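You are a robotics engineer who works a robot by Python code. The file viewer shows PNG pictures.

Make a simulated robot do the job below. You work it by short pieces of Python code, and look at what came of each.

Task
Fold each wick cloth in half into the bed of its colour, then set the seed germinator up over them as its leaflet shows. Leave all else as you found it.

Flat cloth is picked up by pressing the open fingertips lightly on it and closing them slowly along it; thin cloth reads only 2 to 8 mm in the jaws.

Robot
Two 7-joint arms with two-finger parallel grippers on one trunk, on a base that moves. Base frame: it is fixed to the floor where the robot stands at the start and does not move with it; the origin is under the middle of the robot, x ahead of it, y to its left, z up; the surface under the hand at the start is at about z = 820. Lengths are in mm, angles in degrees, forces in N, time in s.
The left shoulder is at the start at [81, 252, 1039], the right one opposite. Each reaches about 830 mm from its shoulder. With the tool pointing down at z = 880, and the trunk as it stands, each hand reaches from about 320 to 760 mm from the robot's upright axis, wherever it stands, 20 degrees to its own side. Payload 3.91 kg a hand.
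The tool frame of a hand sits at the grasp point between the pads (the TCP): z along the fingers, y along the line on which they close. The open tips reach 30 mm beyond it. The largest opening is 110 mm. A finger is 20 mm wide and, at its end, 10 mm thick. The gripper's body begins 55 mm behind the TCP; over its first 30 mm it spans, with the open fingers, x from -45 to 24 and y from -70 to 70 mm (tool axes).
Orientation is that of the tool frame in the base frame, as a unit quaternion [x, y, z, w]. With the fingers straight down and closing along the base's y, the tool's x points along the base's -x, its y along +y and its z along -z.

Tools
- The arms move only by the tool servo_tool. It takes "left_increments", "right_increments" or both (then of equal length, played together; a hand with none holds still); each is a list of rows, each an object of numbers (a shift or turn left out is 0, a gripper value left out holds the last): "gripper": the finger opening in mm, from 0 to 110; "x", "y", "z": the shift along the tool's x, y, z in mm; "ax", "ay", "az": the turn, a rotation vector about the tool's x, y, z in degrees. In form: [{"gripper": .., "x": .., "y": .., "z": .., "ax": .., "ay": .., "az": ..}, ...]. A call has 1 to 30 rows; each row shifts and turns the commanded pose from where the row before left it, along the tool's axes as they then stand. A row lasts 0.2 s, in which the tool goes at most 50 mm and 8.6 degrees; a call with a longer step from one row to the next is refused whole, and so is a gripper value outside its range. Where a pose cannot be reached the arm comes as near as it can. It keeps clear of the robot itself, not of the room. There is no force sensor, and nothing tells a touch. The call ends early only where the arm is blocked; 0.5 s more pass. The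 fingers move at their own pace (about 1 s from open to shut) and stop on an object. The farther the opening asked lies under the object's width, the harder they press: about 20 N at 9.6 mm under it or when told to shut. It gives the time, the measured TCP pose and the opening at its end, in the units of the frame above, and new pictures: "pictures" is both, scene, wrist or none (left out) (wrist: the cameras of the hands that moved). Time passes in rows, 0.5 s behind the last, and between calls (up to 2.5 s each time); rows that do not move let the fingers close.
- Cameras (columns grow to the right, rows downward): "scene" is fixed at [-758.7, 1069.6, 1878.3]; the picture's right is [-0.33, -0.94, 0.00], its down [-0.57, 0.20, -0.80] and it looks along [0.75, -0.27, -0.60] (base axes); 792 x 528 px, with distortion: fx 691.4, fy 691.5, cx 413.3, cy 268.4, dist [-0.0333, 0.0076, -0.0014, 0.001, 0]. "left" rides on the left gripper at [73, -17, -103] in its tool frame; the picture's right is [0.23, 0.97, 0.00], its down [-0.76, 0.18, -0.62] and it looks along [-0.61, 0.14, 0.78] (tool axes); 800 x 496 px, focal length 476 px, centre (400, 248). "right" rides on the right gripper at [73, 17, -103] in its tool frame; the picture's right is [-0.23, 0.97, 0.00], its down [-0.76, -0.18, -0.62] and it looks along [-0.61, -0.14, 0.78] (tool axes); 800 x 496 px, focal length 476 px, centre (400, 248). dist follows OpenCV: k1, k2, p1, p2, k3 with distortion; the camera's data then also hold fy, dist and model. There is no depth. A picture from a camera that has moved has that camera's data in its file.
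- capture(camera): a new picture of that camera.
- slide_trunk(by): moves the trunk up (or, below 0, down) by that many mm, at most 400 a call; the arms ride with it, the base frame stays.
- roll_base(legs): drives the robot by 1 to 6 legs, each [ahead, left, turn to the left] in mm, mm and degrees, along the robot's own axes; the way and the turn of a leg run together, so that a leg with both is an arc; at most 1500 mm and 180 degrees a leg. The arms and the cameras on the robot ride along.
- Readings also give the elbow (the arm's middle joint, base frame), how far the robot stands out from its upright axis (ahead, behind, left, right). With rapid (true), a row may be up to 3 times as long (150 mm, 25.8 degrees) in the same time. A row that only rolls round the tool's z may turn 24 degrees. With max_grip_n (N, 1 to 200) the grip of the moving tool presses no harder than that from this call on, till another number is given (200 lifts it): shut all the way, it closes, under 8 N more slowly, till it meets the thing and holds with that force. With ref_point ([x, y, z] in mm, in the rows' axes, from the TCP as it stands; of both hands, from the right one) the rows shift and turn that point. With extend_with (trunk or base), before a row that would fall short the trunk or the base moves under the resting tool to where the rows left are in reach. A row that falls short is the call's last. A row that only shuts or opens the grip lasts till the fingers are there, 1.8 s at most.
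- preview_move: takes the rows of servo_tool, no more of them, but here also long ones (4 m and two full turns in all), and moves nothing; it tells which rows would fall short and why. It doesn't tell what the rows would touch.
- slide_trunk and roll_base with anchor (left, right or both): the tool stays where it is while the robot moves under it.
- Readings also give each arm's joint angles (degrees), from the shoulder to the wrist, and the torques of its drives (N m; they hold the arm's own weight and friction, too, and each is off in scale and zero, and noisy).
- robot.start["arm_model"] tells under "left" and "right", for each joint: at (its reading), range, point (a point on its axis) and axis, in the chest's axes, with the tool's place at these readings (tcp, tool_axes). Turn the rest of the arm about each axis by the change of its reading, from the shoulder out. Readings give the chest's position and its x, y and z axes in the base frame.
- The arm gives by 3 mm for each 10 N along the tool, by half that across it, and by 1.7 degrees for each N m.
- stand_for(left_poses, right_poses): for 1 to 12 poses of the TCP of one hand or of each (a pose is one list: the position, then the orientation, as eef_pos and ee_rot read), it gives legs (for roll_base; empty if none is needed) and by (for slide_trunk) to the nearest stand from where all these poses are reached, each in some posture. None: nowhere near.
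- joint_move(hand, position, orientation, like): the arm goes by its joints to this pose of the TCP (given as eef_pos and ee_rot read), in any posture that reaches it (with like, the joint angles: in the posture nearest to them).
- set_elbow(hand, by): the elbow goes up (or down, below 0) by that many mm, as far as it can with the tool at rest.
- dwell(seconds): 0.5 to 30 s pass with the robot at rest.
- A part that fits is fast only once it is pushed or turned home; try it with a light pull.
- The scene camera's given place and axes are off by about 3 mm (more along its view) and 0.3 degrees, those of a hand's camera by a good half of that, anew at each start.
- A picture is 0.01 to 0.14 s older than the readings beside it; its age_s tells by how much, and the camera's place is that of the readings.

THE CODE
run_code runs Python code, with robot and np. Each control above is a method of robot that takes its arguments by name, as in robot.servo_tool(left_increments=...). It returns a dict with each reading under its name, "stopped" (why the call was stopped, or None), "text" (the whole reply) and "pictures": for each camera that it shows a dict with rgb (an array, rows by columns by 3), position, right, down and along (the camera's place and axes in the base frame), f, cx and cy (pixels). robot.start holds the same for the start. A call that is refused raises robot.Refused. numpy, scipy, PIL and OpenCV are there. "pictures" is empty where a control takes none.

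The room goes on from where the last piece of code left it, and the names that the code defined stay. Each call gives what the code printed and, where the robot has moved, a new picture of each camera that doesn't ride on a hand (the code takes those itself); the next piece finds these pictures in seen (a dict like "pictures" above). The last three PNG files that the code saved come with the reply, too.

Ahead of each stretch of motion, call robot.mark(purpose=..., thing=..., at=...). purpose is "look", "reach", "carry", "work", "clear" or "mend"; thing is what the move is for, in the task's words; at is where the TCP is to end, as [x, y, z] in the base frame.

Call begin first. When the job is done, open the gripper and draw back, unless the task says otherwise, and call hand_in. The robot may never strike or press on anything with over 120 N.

Request:
begin()

```text
The code runs in /workdir/runs/start0.
time: 0.0
left_eef_pos: [282.1, 440.5, 1062.1]
left_ee_rot: [0.0, 1.0, 0.001, 0.0]
left_opening: 109.9
left_joint angles: [77.3, 113.3, -11.5, 125.5, 124.8, -106.1, 29.2]
left_joint torques: [3.26, 6.38, 8.11, -2.9, 0.02, 0.07, 0.03]
left_elbow: [17.5, 560.6, 1152.4]
right_eef_pos: [409.7, -139.4, 1052.8]
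right_ee_rot: [0.001, 1.0, 0.0, 0.0]
right_opening: 110.0
right_joint angles: [133.6, 32.9, -63.5, 113.1, 112.0, -115.2, 87.2]
right_joint torques: [14.86, 0.37, 6.38, -2.08, 0.0, 0.26, 0.23]
right_elbow: [367.1, -408.6, 1104.1]
trunk travel left (down, up): [-300.0, 214.0]
robot x, y, heading: [1.2, -1.0, -0.0]
stands out: [463.0, 316.0, 638.0, 484.0]
chest position: [63.0, 0.7, 1049.2]
chest axes: [[0.8328, 0.0, -0.5536], [0.0, 1.0, 0.0], [0.5536, 0.0, 0.8328]]
at 0 s; pictures: scene
```

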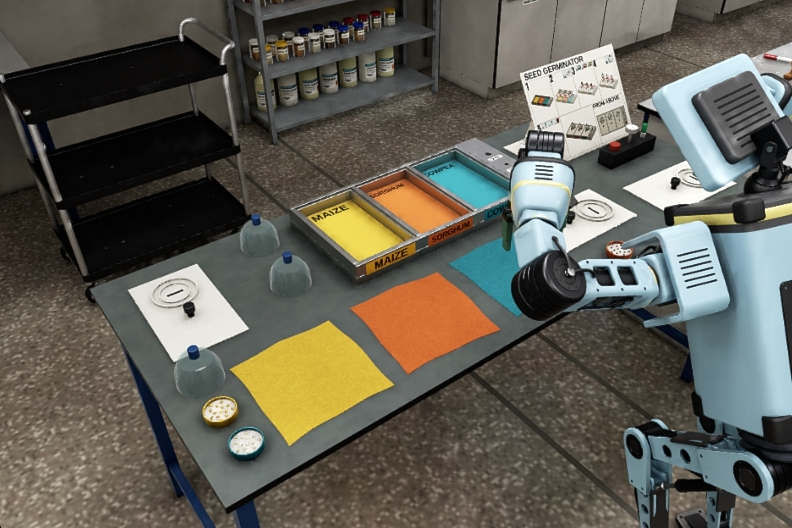

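```python
from PIL import Image
import cv2
print(robot.start.keys())
print(robot.start['arm_model'])
pics={}
for c in ['scene','left','right']:
    r=robot.capture(camera=c)
    p=r['pictures'][c]
    pics[c]=p
    print(c,{k:v for k,v in p.items() if k!='rgb'})
    im=Image.fromarray(p['rgb'])
    im.resize((im.width*2,im.height*2),Image.LANCZOS).save(f'{c}.png')
print(r['text'])
```

```text
dict_keys(['stopped', 'text', 'time', 'left_eef_pos', 'left_ee_rot', 'left_opening', 'left_joint angles', 'left_joint torques', 'left_elbow', 'right_eef_pos', 'right_ee_rot', 'right_opening', 'right_joint angles', 'right_joint torques', 'right_elbow', 'trunk travel left (down, up)', 'robot x, y, heading', 'stands out', 'chest position', 'chest axes', 'pictures', 'arm_model'])
{'left': {'at': [77.3, 113.29, -11.52, 125.48, 124.75, -106.08, 29.19], 'range': [[-66.0, 170.0], [-23.0, 147.0], [-147.0, 147.0], [2.0, 144.0], [-164.0, 164.0], [-115.0, 115.0], [-172.0, 172.0]], 'point': [[20.0, 182.0, 0.0], [20.0, 252.0, 0.0], [-18.5, 343.7, 8.7], [-96.5, 560.0, 56.4], [-45.5, 537.8, 142.8], [68.3, 439.8, 288.0], [98.8, 439.9, 242.2]], 'axis': [[0.0, -1.0, 0.0], [0.2199, 0.0, 0.9755], [0.3858, -0.9185, -0.087], [0.8341, 0.3875, -0.3927], [-0.5451, 0.4688, -0.6951], [-0.4054, -0.8731, -0.2709], [-0.5542, -0.0009, 0.8324]], 'slides': [False, False, False, False, False, False, False], 'tcp': [173.6, 440.0, 129.9], 'tool_axes': [[-0.8324, -0.0002, -0.5542], [-0.0007, 1.0, 0.0006], [0.5542, 0.0009, -0.8324]]}, 'right': {'at': [133.55, 32.9, -63.47, 113.07, 111.97, -115.17, 87.2], 'range': [[-66.0, 170.0], [-23.0, 147.0], [-147.0, 147.0], [2.0, 144.0], [-164.0, 164.0], [-115.0, 115.0], [-172.0, 172.0]], 'point': [[20.0, -182.0, 0.0], [20.0, -252.0, 0.0], [80.8, -306.2, 57.8], [223.8, -410.3, 212.3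], [221.7, -327.6, 273.3], [180.5, -138.7, 352.5], [210.9, -138.7, 306.7]], 'axis': [[0.0, -1.0, 0.0], [0.689, 0.0, -0.7247], [0.6085, -0.5432, 0.5785], [-0.7923, -0.3751, 0.4812], [-0.1975, 0.9039, 0.3793], [0.8317, -0.0503, 0.5529], [0.5536, 0.0, -0.8328]], 'slides': [False, False, False, False, False, False, False], 'tcp': [285.7, -138.7, 194.3], 'tool_axes': [[-0.8328, 0.0013, -0.5536], [0.0011, 1.0, 0.0007], [0.5536, 0.0, -0.8328]]}}
scene {'position': array([-758.7, 1069.6, 1878.3]), 'right': array([-0.3332, -0.9428,  0.    ]), 'down': array([-0.5699,  0.2014, -0.7966]), 'along': array([ 0.7511, -0.2655, -0.6045]), 'f': 691.4, 'cx': 413.3, 'cy': 268.4, 'fy': 691.5, 'dist': array([-0.0333,  0.0076, -0.0014,  0.001 ,  0.    ]), 'model': 'radial', 'age_s': 0.074}
left {'position': array([ 206.4,  421.6, 1165.1]), 'right': array([-2.280e-01,  9.737e-01, -2.000e-04]), 'down': array([0.7612, 0.1784, 0.6235]), 'along': array([ 0.6072,  0.142 , -0.7818]), 'f': 476.0, 'cx': 400.0, 'cy': 248.0, 'age_s': 0.036}
right {'position': array([ 337.5, -122.6, 1156. ]), 'right': array([ 0.2286,  0.9735, -0.0019]), 'down': array([ 0.7613, -0.1776,  0.6235]), 'along': array([ 0.6068, -0.144 , -0.7817]), 'f': 476.0, 'cx': 400.0, 'cy': 248.0, 'age_s': 0.03}
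taken
at 0 s; pictures: scene.png, left.png, right.png
```

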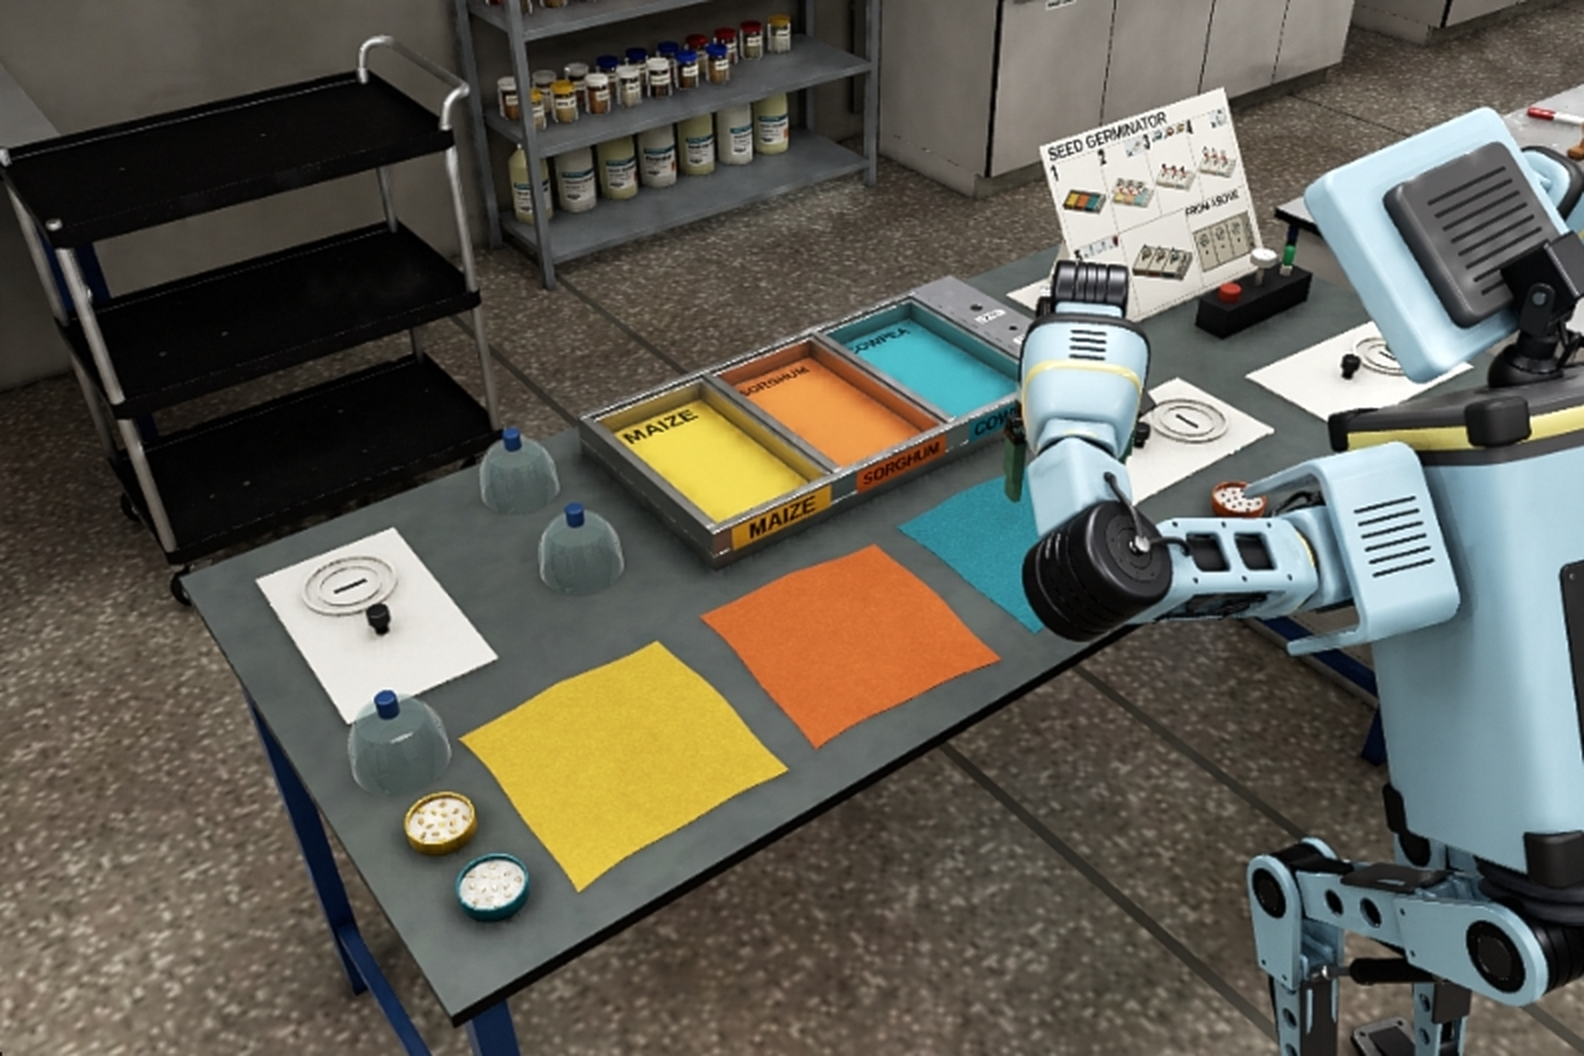

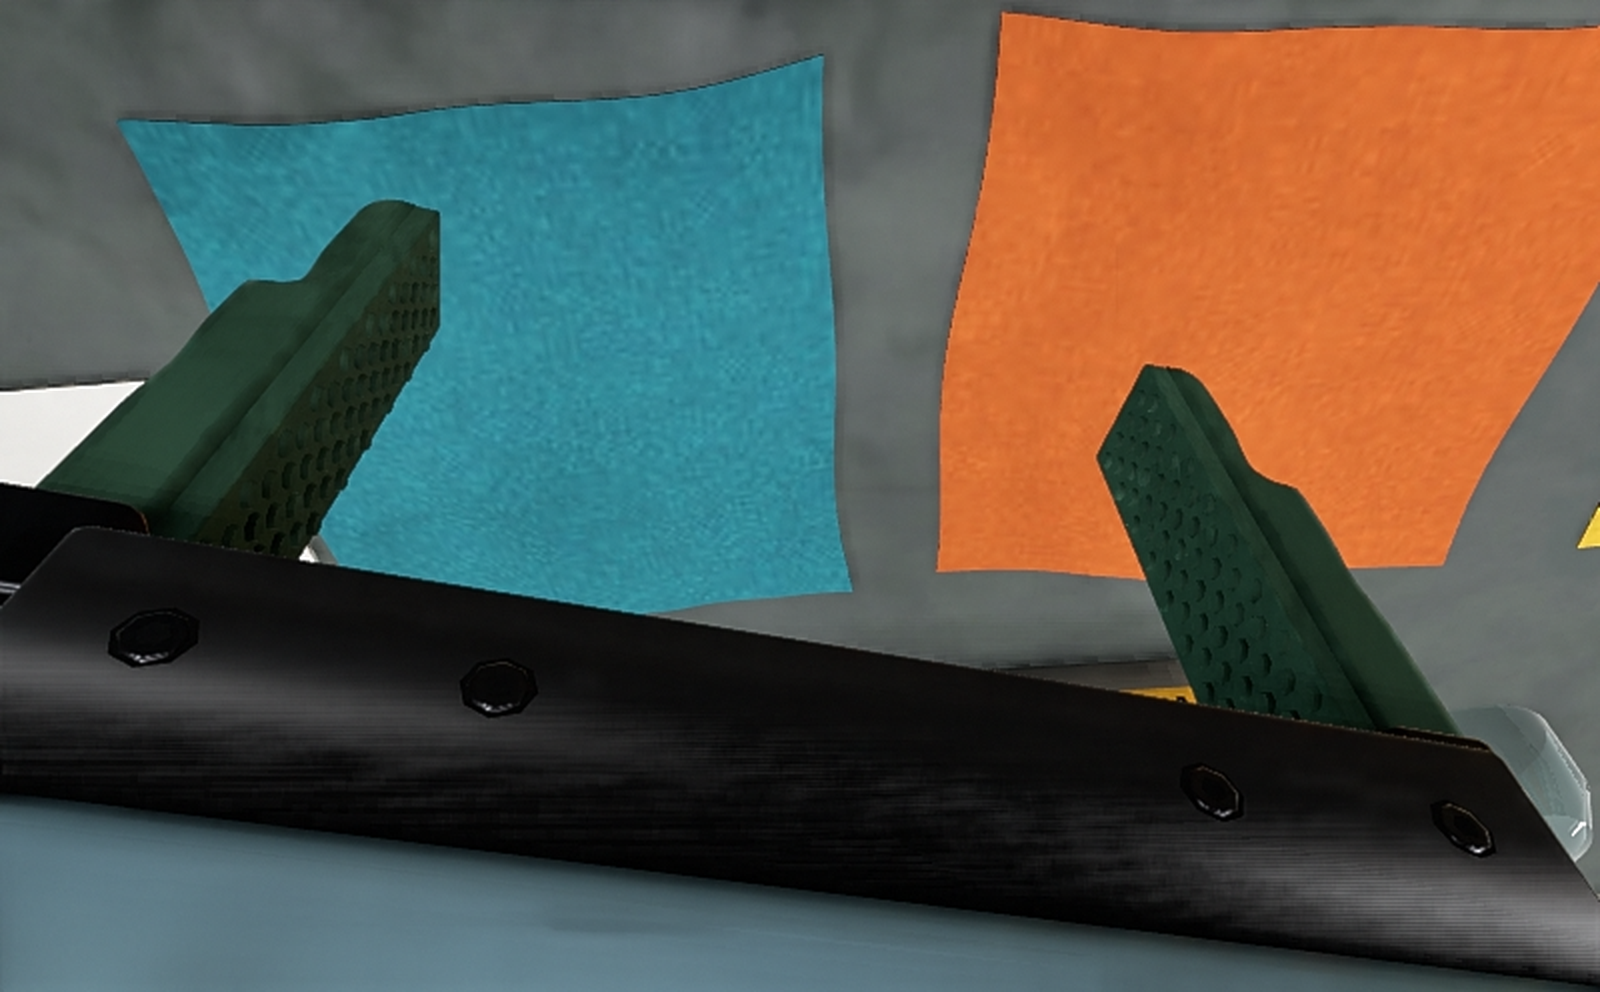

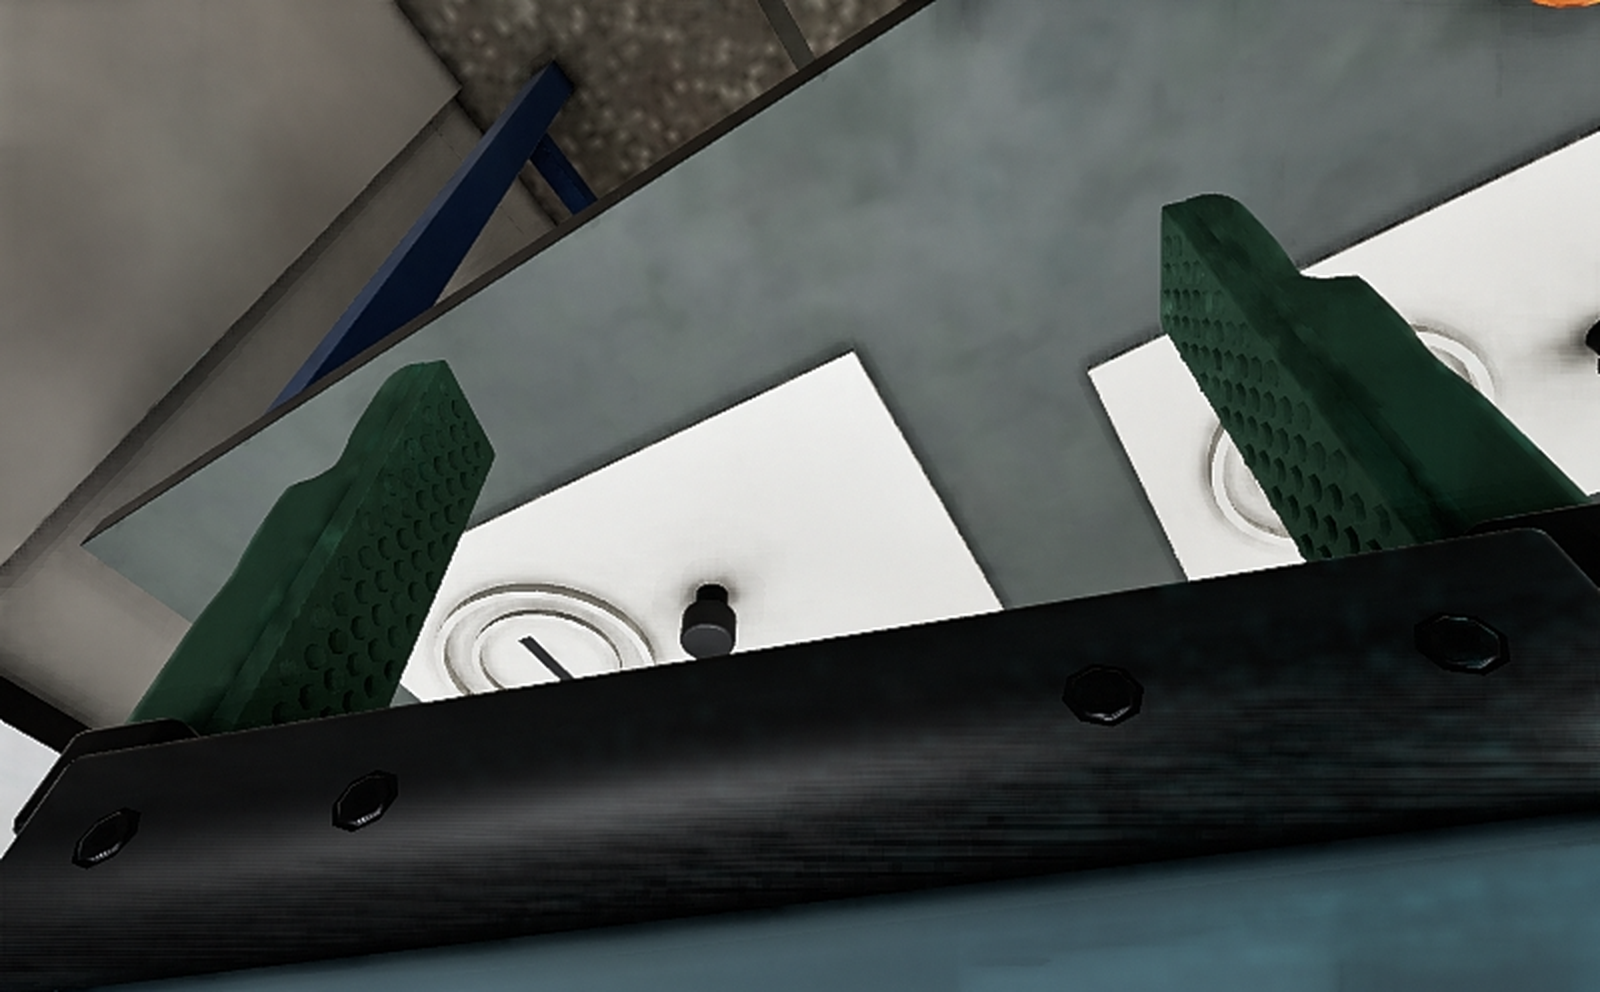

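```python
def proj(p,P):
    P=np.atleast_2d(np.array(P,float))
    d=P-p['position']
    x=d@p['right']/(d@p['along']); y=d@p['down']/(d@p['along'])
    if 'dist' in p:
        k1,k2,p1,p2,k3=p['dist']
        r2=x*x+y*y
        c=1+k1*r2+k2*r2*r2+k3*r2**3
        x,y=x*c+2*p1*x*y+p2*(r2+2*x*x), y*c+p1*(r2+2*y*y)+2*p2*x*y
    return np.stack([p['cx']+p['f']*x,p['cy']+p.get('fy',p['f'])*y],-1)
def ray(p,u,v):
    if 'dist' in p:
        K=np.array([[p['f'],0,p['cx']],[0,p['fy'],p['cy']],[0,0,1]])
        x,y=cv2.undistortPoints(np.array([[[u,v]]],float),K,np.array(p['dist']))[0,0]
    else:
        x,y=(u-p['cx'])/p['f'],(v-p['cy'])/p['f']
    d=p['along']+x*p['right']+y*p['down']
    return d/np.linalg.norm(d)
def hit(p,u,v,z=820):
    d=ray(p,u,v); return p['position']+d*(z-p['position'][2])/d[2]
def tri(obs):
    A=np.zeros((3,3));b=np.zeros(3)
    for p,u,v in obs:
        d=ray(p,u,v);M=np.eye(3)-np.outer(d,d);A+=M;b+=M@p['position']
    X=np.linalg.solve(A,b)
    return X,[float(np.linalg.norm(np.cross(ray(p,u,v),X-p['position']))) for p,u,v in obs]
def top(p,x0,x1,y0,y1,z=820,s=1.0,grid=50,name=None):
    # picture: up = +x, left = +y
    H=int((x1-x0)*s);W=int((y1-y0)*s)
    xs=x1-(np.arange(H)+.5)/s; ys=y1-(np.arange(W)+.5)/s
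    X,Y=np.meshgrid(xs,ys,indexing='ij')
    P=np.stack([X,Y,np.full_like(X,z)],-1).reshape(-1,3)
    uv=proj(p,P).reshape(H,W,2).astype(np.float32)
    front=((P-p['position'])@p['along']>0).reshape(H,W)
    im=cv2.remap(p['rgb'],uv[...,0],uv[...,1],cv2.INTER_CUBIC)
    im[~front]=0
    if grid:
        ov=im.copy()
        for x in range(int(np.ceil(x0/grid))*grid,int(x1)+1,grid):
            r=int((x1-x)*s);cv2.line(ov,(0,r),(W,r),(255,255,255),1)
        for y in range(int(np.ceil(y0/grid))*grid,int(y1)+1,grid):
            c=int((y1-y)*s);cv2.line(ov,(c,0),(c,H),(255,255,255),1)
        im=cv2.addWeighted(im,.8,ov,.2,0)
        for x in range(int(np.ceil(x0/grid))*grid,int(x1)+1,grid):
            r=int((x1-x)*s);cv2.putText(im,str(x),(2,r-2),0,.4,(255,0,255),1)
        for y in range(int(np.ceil(y0/grid))*grid,int(y1)+1,grid):
            c=int((y1-y)*s);cv2.putText(im,str(y),(c+2,12),0,.4,(255,0,255),1)
    if name: Image.fromarray(im).save(name)
    return im
def crop(p,u0,v0,u1,v1,k,name):
    im=Image.fromarray(p['rgb'][v0:v1,u0:u1]); im=im.resize((im.width*k,im.height*k),Image.BICUBIC); im.save(name)
S0=pics['scene']
top(S0,150,950,-700,1150,s=1.0,name='a.png')
crop(S0,505,35,675,185,8,'b.png')
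crop(S0,280,120,540,300,6,'c.png')
```

```text
at 0 s; pictures: a.png, b.png, c.png
```

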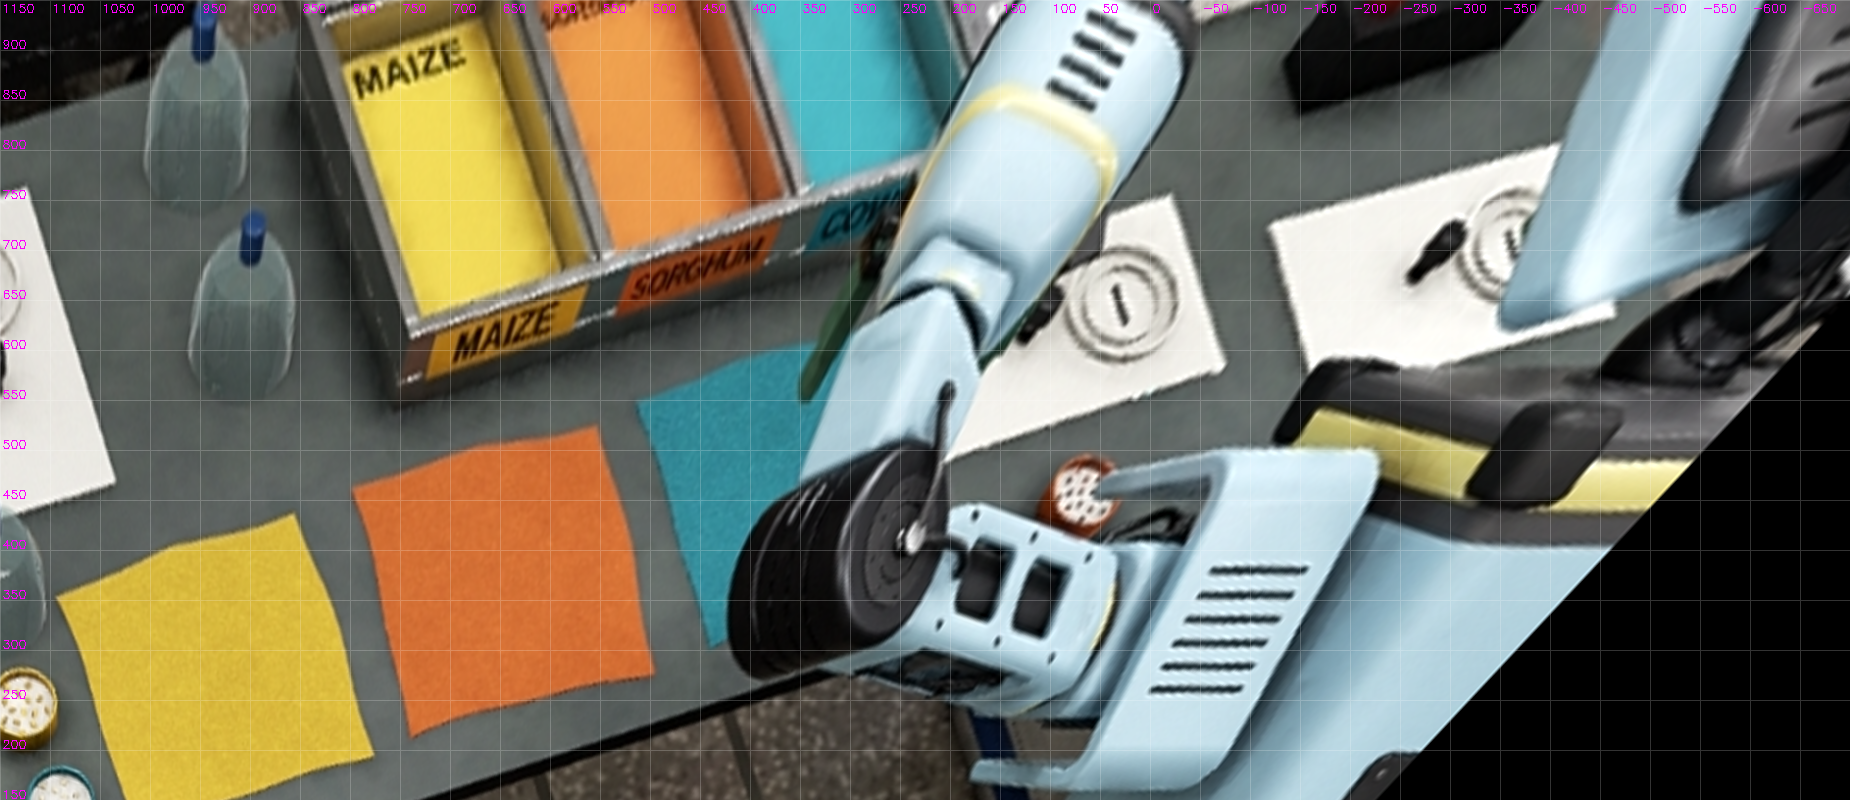

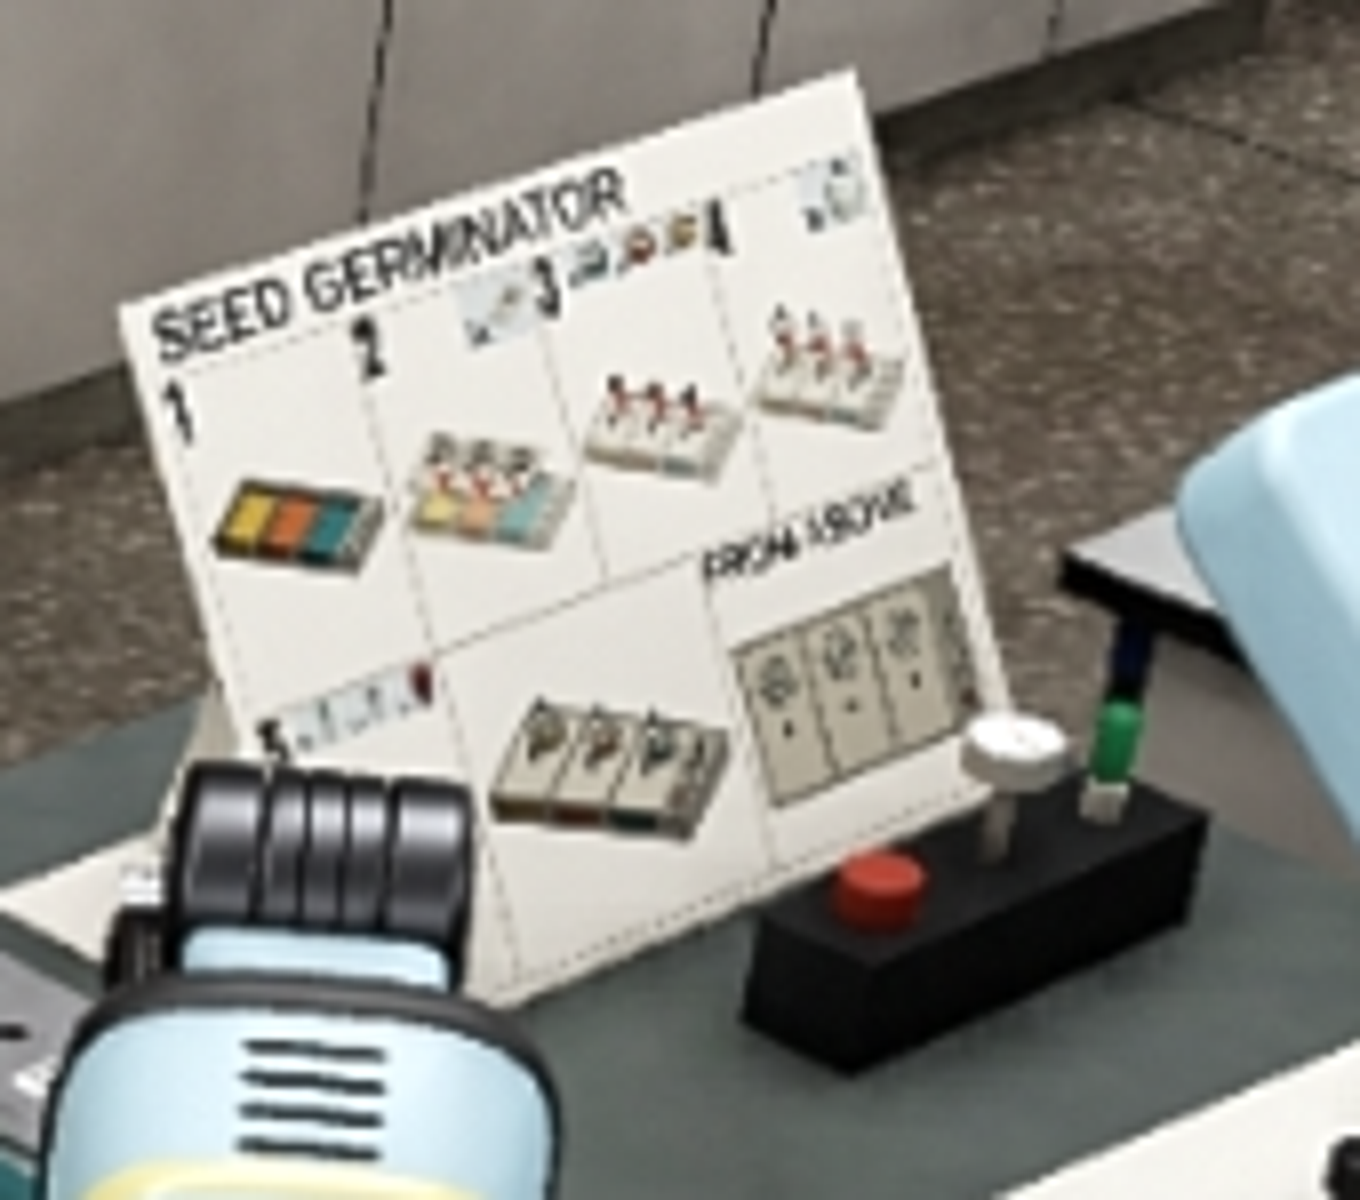

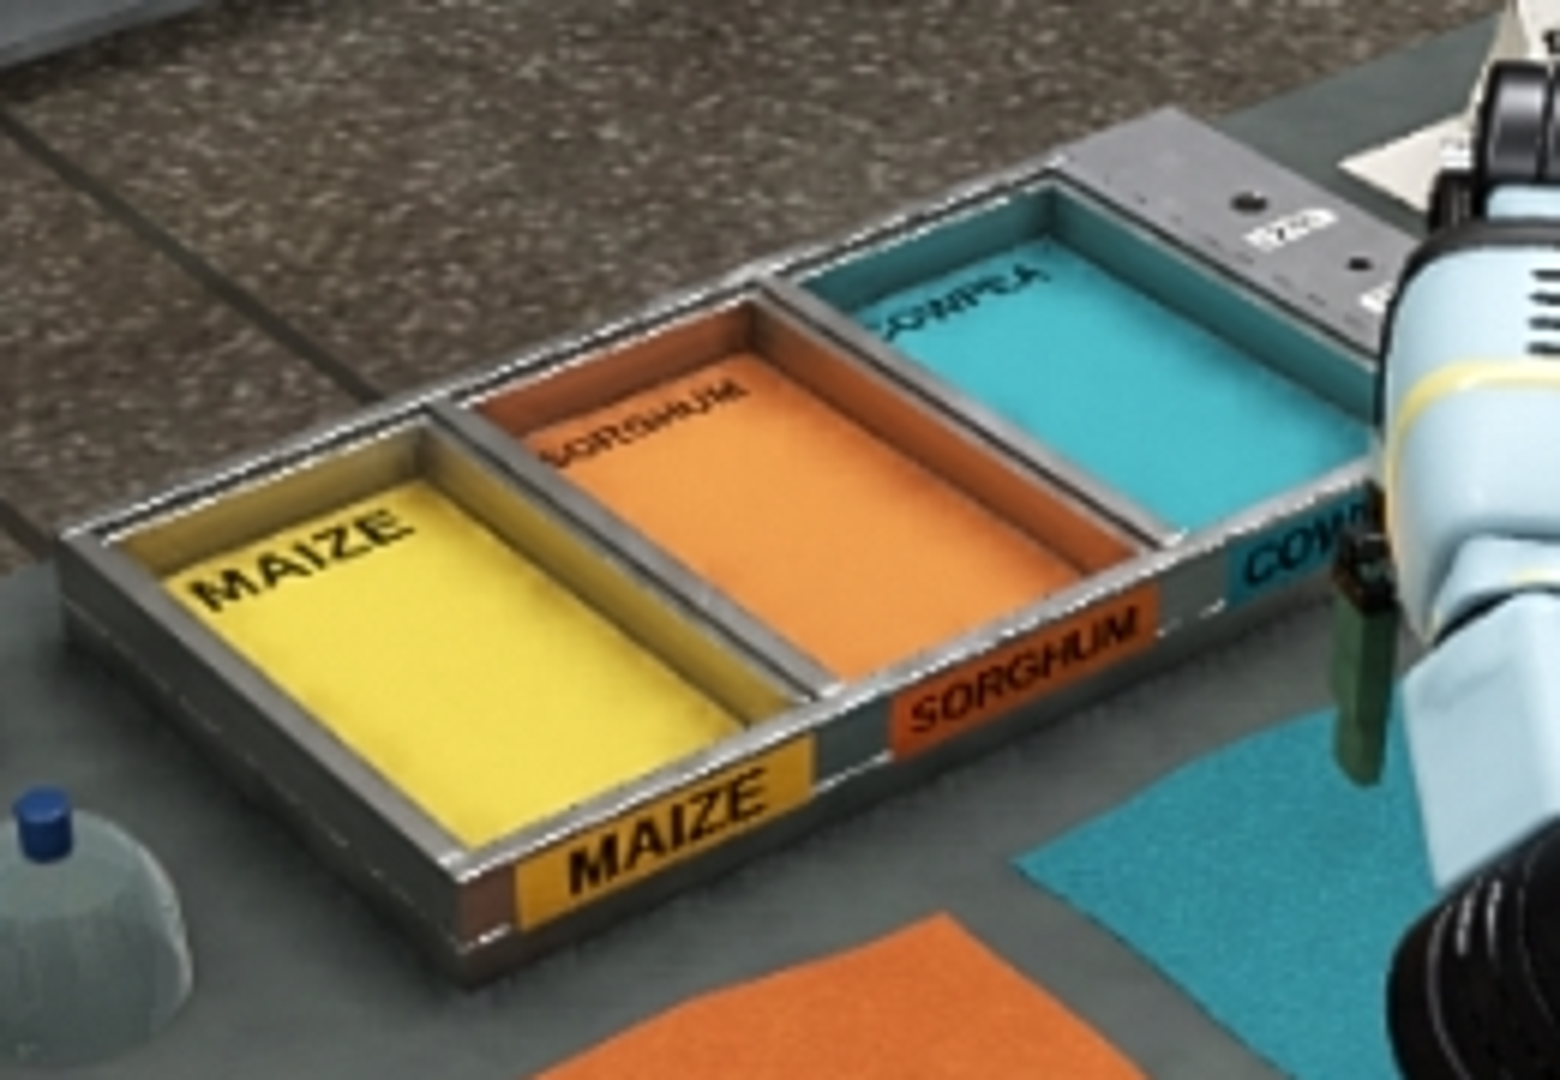

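```python
for nm,(u,v) in dict(FL=(451,1018),F2=(1100,640),BL=(181,577)).items():
    print(nm,hit(S0,(u-.5)/2,(v-.5)/2))
R0=pics['right'];L0=pics['left']
for nm,(u,v) in dict(FR=(82,544),F=(932,2),pl1=(853,350),pl2=(1088,370)).items():
    print(nm,hit(R0,(u-.5)/2,(v-.5)/2))
# height check with cloth corners
for (a,b) in [((1002,12),(998,660)),((938,571),(874,544)),((1445,564),(700,618)),((852,591),(897,527)),((824,54),(1035,632))]:
    print(tri([(L0,(a[0]-.5)/2,(a[1]-.5)/2),(S0,(b[0]-.5)/2,(b[1]-.5)/2)]))
top(S0,-100,1400,-700,1500,s=.75,grid=100,name='a.png')
```

```text
FL [  10.90604333 1145.93817223  820.        ]
F2 [266.24927649 373.22833018 820.        ]
BL [ 744.04057249 1380.95572217  820.        ]
FR [ 549.30821007 -520.68712039  820.        ]
F [411.31367676 -97.4656601  820.        ]
pl1 [ 529.76015338 -146.71003076  820.        ]
pl2 [560.69496686 -55.17962883 820.        ]
(array([261.05186127, 502.56392846, 830.55551817]), [3.4714474083847042, 3.4714474083847655])
(array([501.95663537, 559.61745517, 831.10690725]), [5.318546001305532, 5.318546001305436])
(array([444.08486888, 799.58379195, 826.46096702]), [4.365556893945569, 4.365556893945152])
(array([521.18697337, 521.50169584, 834.45931985]), [5.202410466649372, 5.202410466649147])
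(array([282.95594963, 448.23834329, 839.46020502]), [1.8347412391841322, 1.8347412391842008])
at 0 s; pictures: a.png
```

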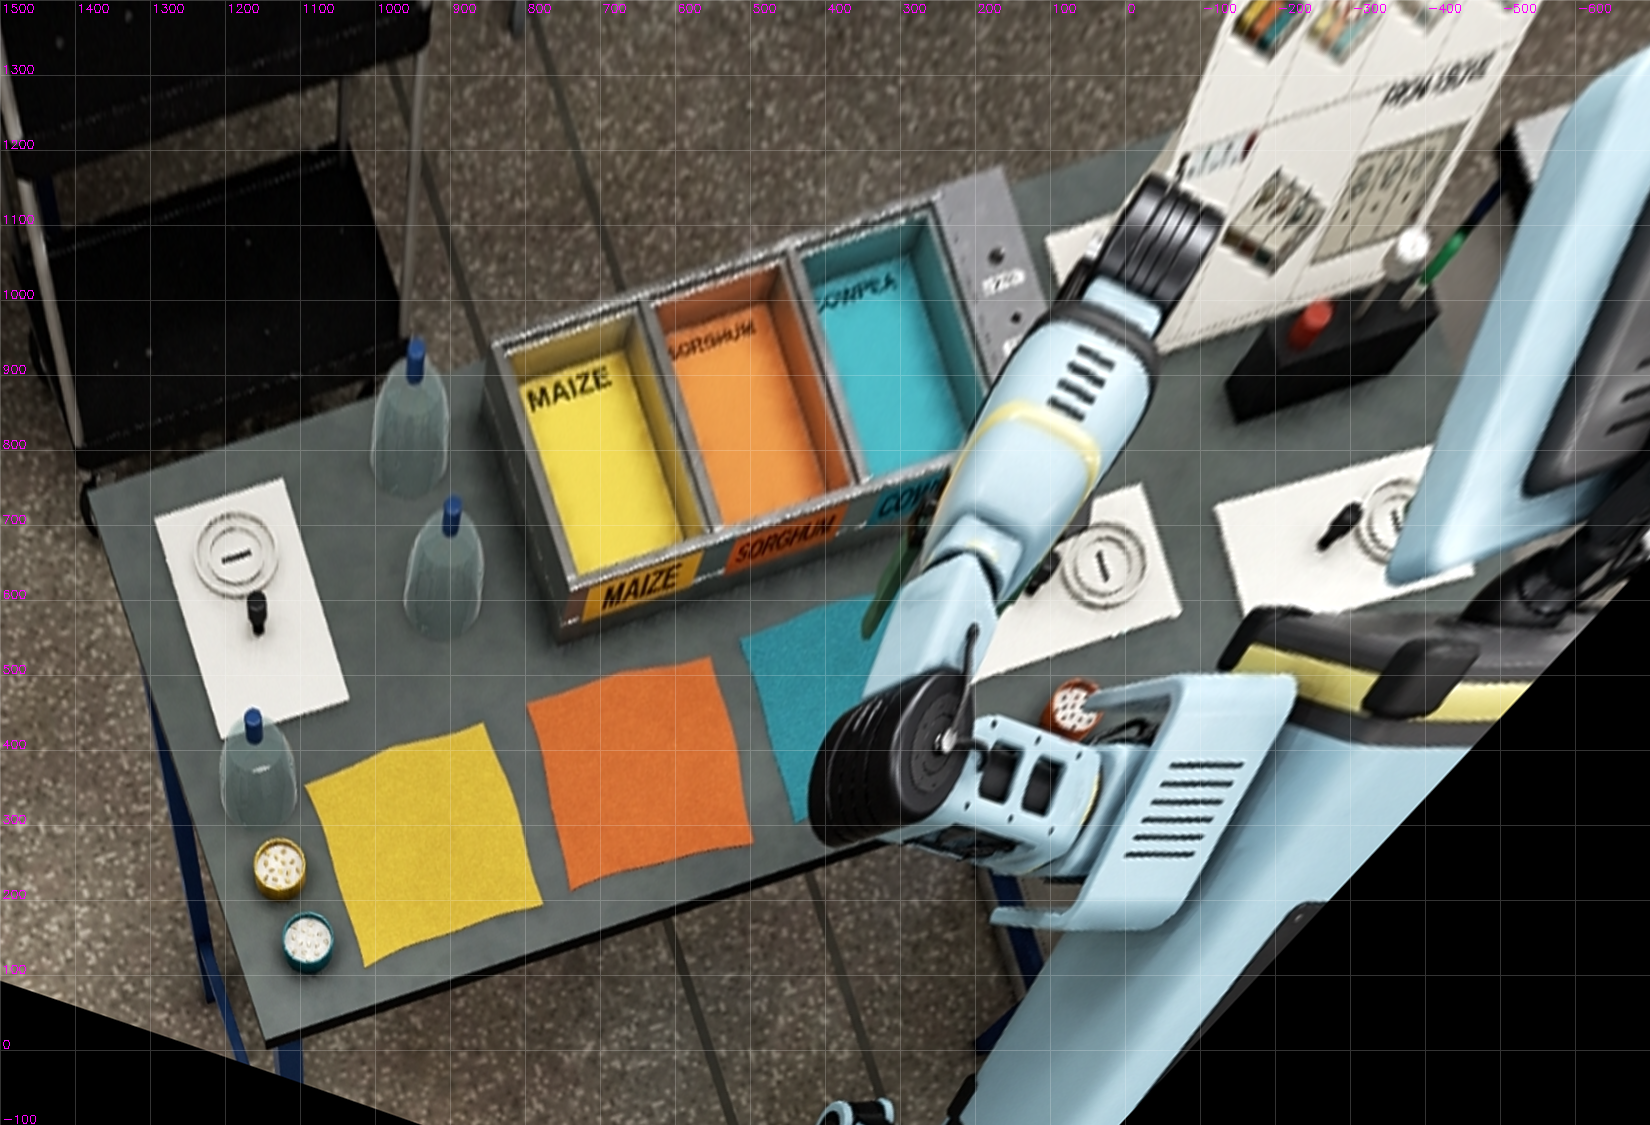

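```python
from scipy.spatial.transform import Rotation as Rot, Slerp
TH=np.radians(17.9)
RT=Rot.from_euler('z',TH).as_matrix()
def B(p): return RT@np.array(p,float)     # table -> base
def T(p): return RT.T@np.array(p,float)   # base -> table
def tp(p):
    q=dict(p)
    for k in ['position','right','down','along']: q[k]=RT.T@p[k]
    return q
np.set_printoptions(precision=1,suppress=True,linewidth=160)
S0t=tp(S0)
top(S0t,300,1350,-700,1150,s=1,grid=50,name='a.png')
# germinator corners in crop c.png (x6, origin 280,120)
def cc(u,v): return (280+(u+.5)/6-.5,120+(v+.5)/6-.5)
print('bottom FL',hit(S0t,*cc(467,990),820))
for z in (860,870,880):
    print(z,[hit(S0t,*cc(*uv),z) for uv in [(460,880),(58,535),(1172,105),(1050,170)]])
crop(S0,560,330,792,528,5,'b.png')
```

```text
bottom FL [746.3 553.6 820. ]
860 [array([764.9, 542.2, 860. ]), array([1096.4,  543.3,  860. ]), array([1113. , -151.3,  860. ]), array([1095.1,  -49.8,  860. ])]
870 [array([753.6, 549.2, 870. ]), array([1081.7,  550.2,  870. ]), array([1098.2, -137.5,  870. ]), array([1080.5,  -37.1,  870. ])]
880 [array([742.2, 556.2, 880. ]), array([1067.1,  557.2,  880. ]), array([1083.5, -123.7,  880. ]), array([1065.9,  -24.3,  880. ])]
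at 0 s; pictures: a.png, b.png
```

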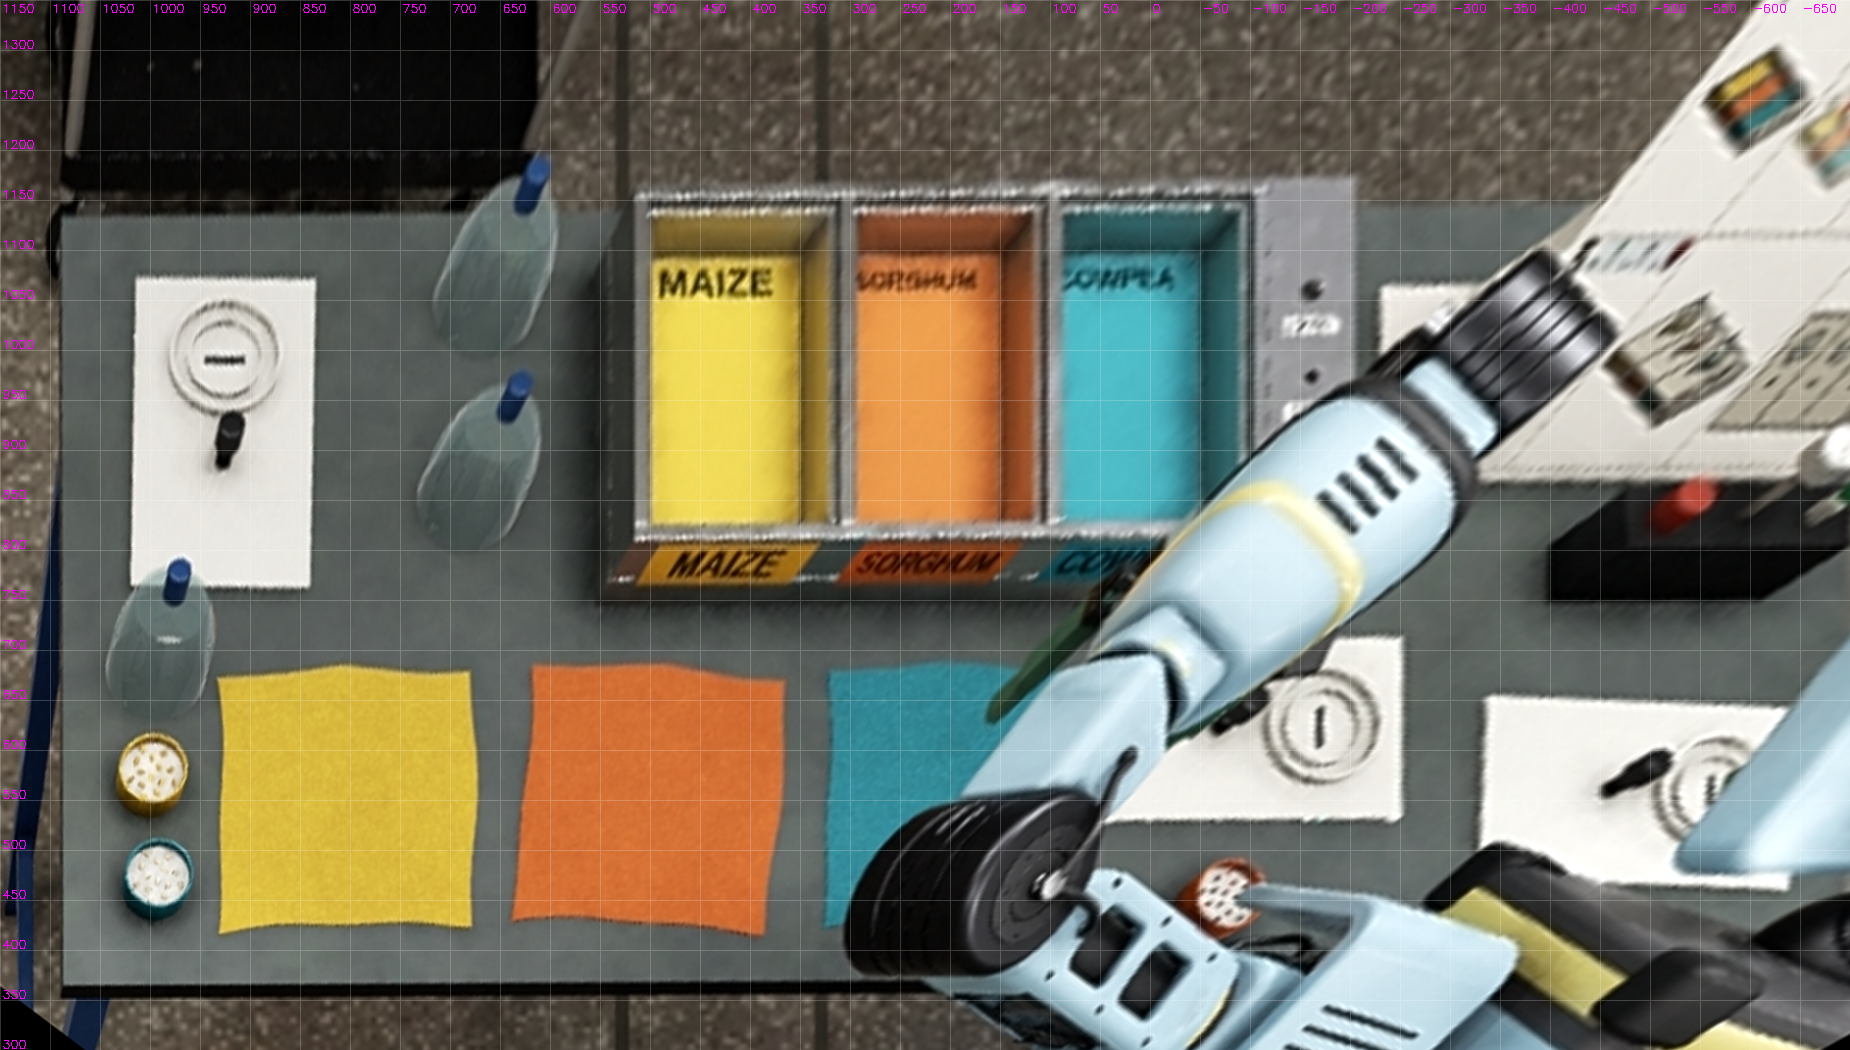

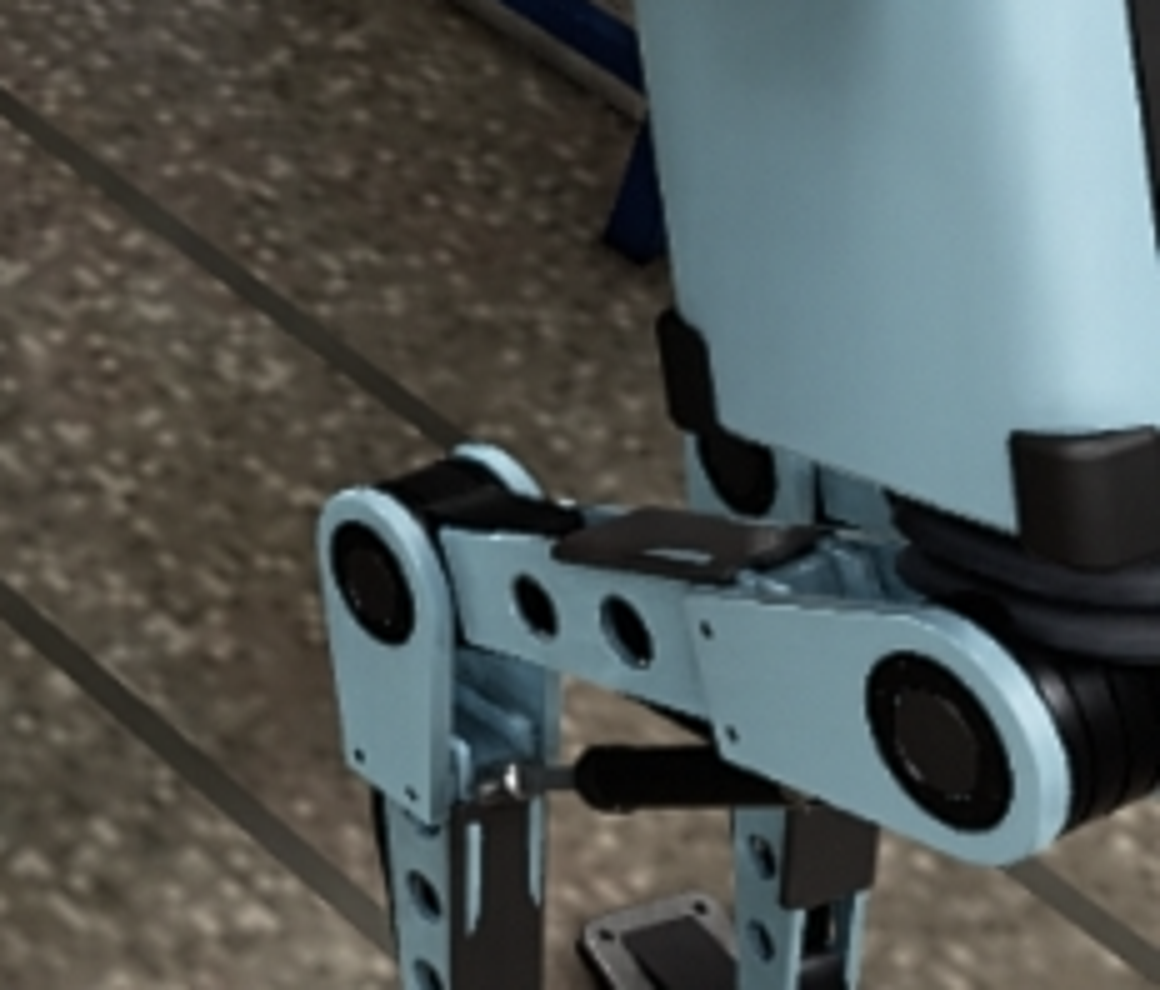

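```python
AM=robot.start['arm_model']
def fk_chest(h,q):
    m=AM[h];R=np.eye(3);t=np.zeros(3);pts=[];axs=[]
    for i in range(7):
        ax=np.array(m['axis'][i]);ax=ax/np.linalg.norm(ax);p=np.array(m['point'][i])
        pts.append(R@p+t);axs.append(R@ax)
        Ri=Rot.from_rotvec(ax*np.radians(q[i]-m['at'][i])).as_matrix()
        t=R@(p-Ri@p)+t;R=R@Ri
    return R@np.array(m['tcp'])+t,R@np.array(m['tool_axes']).T,np.array(pts),np.array(axs)
def Rdown(yaw=0,pitch=0,roll=0):
    # tool frame in table axes. yaw about z; pitch>0: fingers lean towards +a (before yaw); roll>0: fingers lean towards +b
    R0=np.array([[-1,0,0],[0,1,0],[0,0,-1.]])
    return Rot.from_euler('z',yaw,degrees=True).as_matrix()@Rot.from_euler('x',roll,degrees=True).as_matrix()@Rot.from_euler('y',-pitch,degrees=True).as_matrix()@R0
def pose(p,R): return list(map(float,B(p)))+list(map(float,Rot.from_matrix(RT@R).as_quat()))
print(Rdown(0,30)[:,2],Rdown(0,0,30)[:,2])
def sf(l=None,r=None):
    kw={}
    if l: kw['left_poses']=[pose(*x) for x in l]
    if r: kw['right_poses']=[pose(*x) for x in r]
    try:
        o=robot.stand_for(**kw); print(o['text']); return o
    except robot.Refused as e: print('ref',e)
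o=sf([((1009,400,873),Rdown())],[((809,400,873),Rdown())])
print(o)
o=sf([((1009,400,873),Rdown(0,25))],[((809,400,873),Rdown())])
o=sf([((1009,400,873),Rdown())])
o=sf([((655,805,850),Rdown())],[((455,805,850),Rdown())])
o=sf([((1050,400,873),Rdown())])
o=sf([((1100,400,873),Rdown())])
```

```text
[ 0.5  0.  -0.9] [ 0.   0.5 -0.9]
legs: [[975.0, 1125.0, 0.0], [0.0, 0.0, -90.0]]
by: 200.0
{'stopped': None, 'text': 'legs: [[975.0, 1125.0, 0.0], [0.0, 0.0, -90.0]]\nby: 200.0', 'legs': [[975.0, 1125.0, 0.0], [0.0, 0.0, -90.0]], 'by': 200.0, 'pictures': {}}
legs: [[150.0, 450.0, 0.0], [0.0, 0.0, 15.0]]
by: 0.0
legs: [[150.0, 300.0, 0.0], [0.0, 0.0, -15.0]]
by: 100.0
legs: [[-150.0, 750.0, 0.0]]
by: 0.0
legs: [[1125.0, 375.0, 0.0], [0.0, 0.0, 15.0]]
by: -300.0
legs: [[1125.0, 525.0, 0.0]]
by: -300.0
at 0 s; pictures: scene
```

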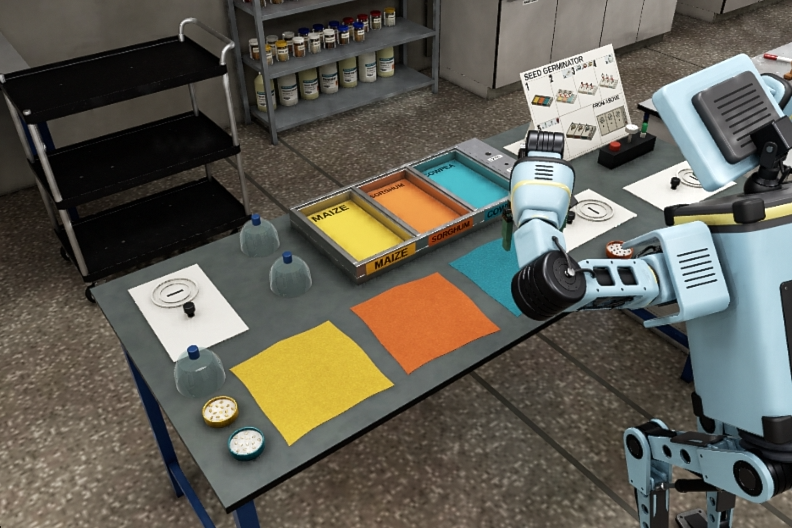

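```python
CH=np.array(robot.start['chest position']);CA=np.array(robot.start['chest axes'])
def hity(p,u,v,y):
    d=ray(p,u,v); return p['position']+d*(y-p['position'][1])/d[1]
for y in (80,120,150,180):
    print(y)
    for nm,uv in dict(front_bottom=(703,417),front_mid=(690,325),back_bottom=(775,440),top_front=(672,222),knee=(634,445),hip=(748,478)).items():
        P=hity(S0,*uv,y);print('  ',nm,P,CA@(P-CH))
crop(S0,600,30,792,500,3,'b.png')
```

```text
80
   front_bottom [ 19.5  80.  636.7] [ 192.1   79.3 -367.6]
   front_mid [139.9  80.  822. ] [ 189.9   79.3 -146.6]
   back_bottom [-159.    80.   761.4] [ -25.6   79.3 -362.6]
   top_front [ 279.8   80.  1016.8] [198.5  79.3  93.1]
   knee [195.5  80.  326.8] [ 510.3   79.3 -528.2]
   hip [-142.9   80.   614.2] [  69.3   79.3 -476.3]
120
   front_bottom [-11.9 120.  686.9] [ 138.1  119.3 -343.2]
   front_mid [103.6 120.  864.7] [ 136.   119.3 -131.2]
   back_bottom [-183.3  120.   806.5] [ -70.7  119.3 -338.5]
   top_front [ 237.9  120.  1051.7] [144.3 119.3  98.9]
   knee [156.9 120.  389.5] [ 443.4  119.3 -497.3]
   hip [-167.8  120.   665.3] [  20.3  119.3 -447.5]
150
   front_bottom [-35.5 150.  724.6] [  97.7  149.3 -324.9]
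   front_mid [ 76.4 150.  896.7] [  95.6  149.3 -119.6]
   back_bottom [-201.5  150.   840.4] [-104.6  149.3 -320.3]
   top_front [ 206.4  150.  1077.8] [103.6 149.3 103.2]
   knee [128.  150.  436.6] [ 393.3  149.3 -474.2]
   hip [-186.5  150.   703.6] [ -16.4  149.3 -425.9]
180
   front_bottom [-59.1 180.  762.2] [  57.2  179.3 -306.6]
   front_mid [ 49.1 180.  928.7] [  55.2  179.3 -108. ]
   back_bottom [-219.6  180.   874.2] [-138.5  179.3 -302.2]
   top_front [ 174.9  180.  1103.9] [ 62.9 179.3 107.5]
   knee [ 99.1 180.  483.6] [ 343.2  179.3 -451. ]
   hip [-205.1  180.   741.9] [ -53.2  179.3 -404.3]
at 0 s; pictures: b.png
```

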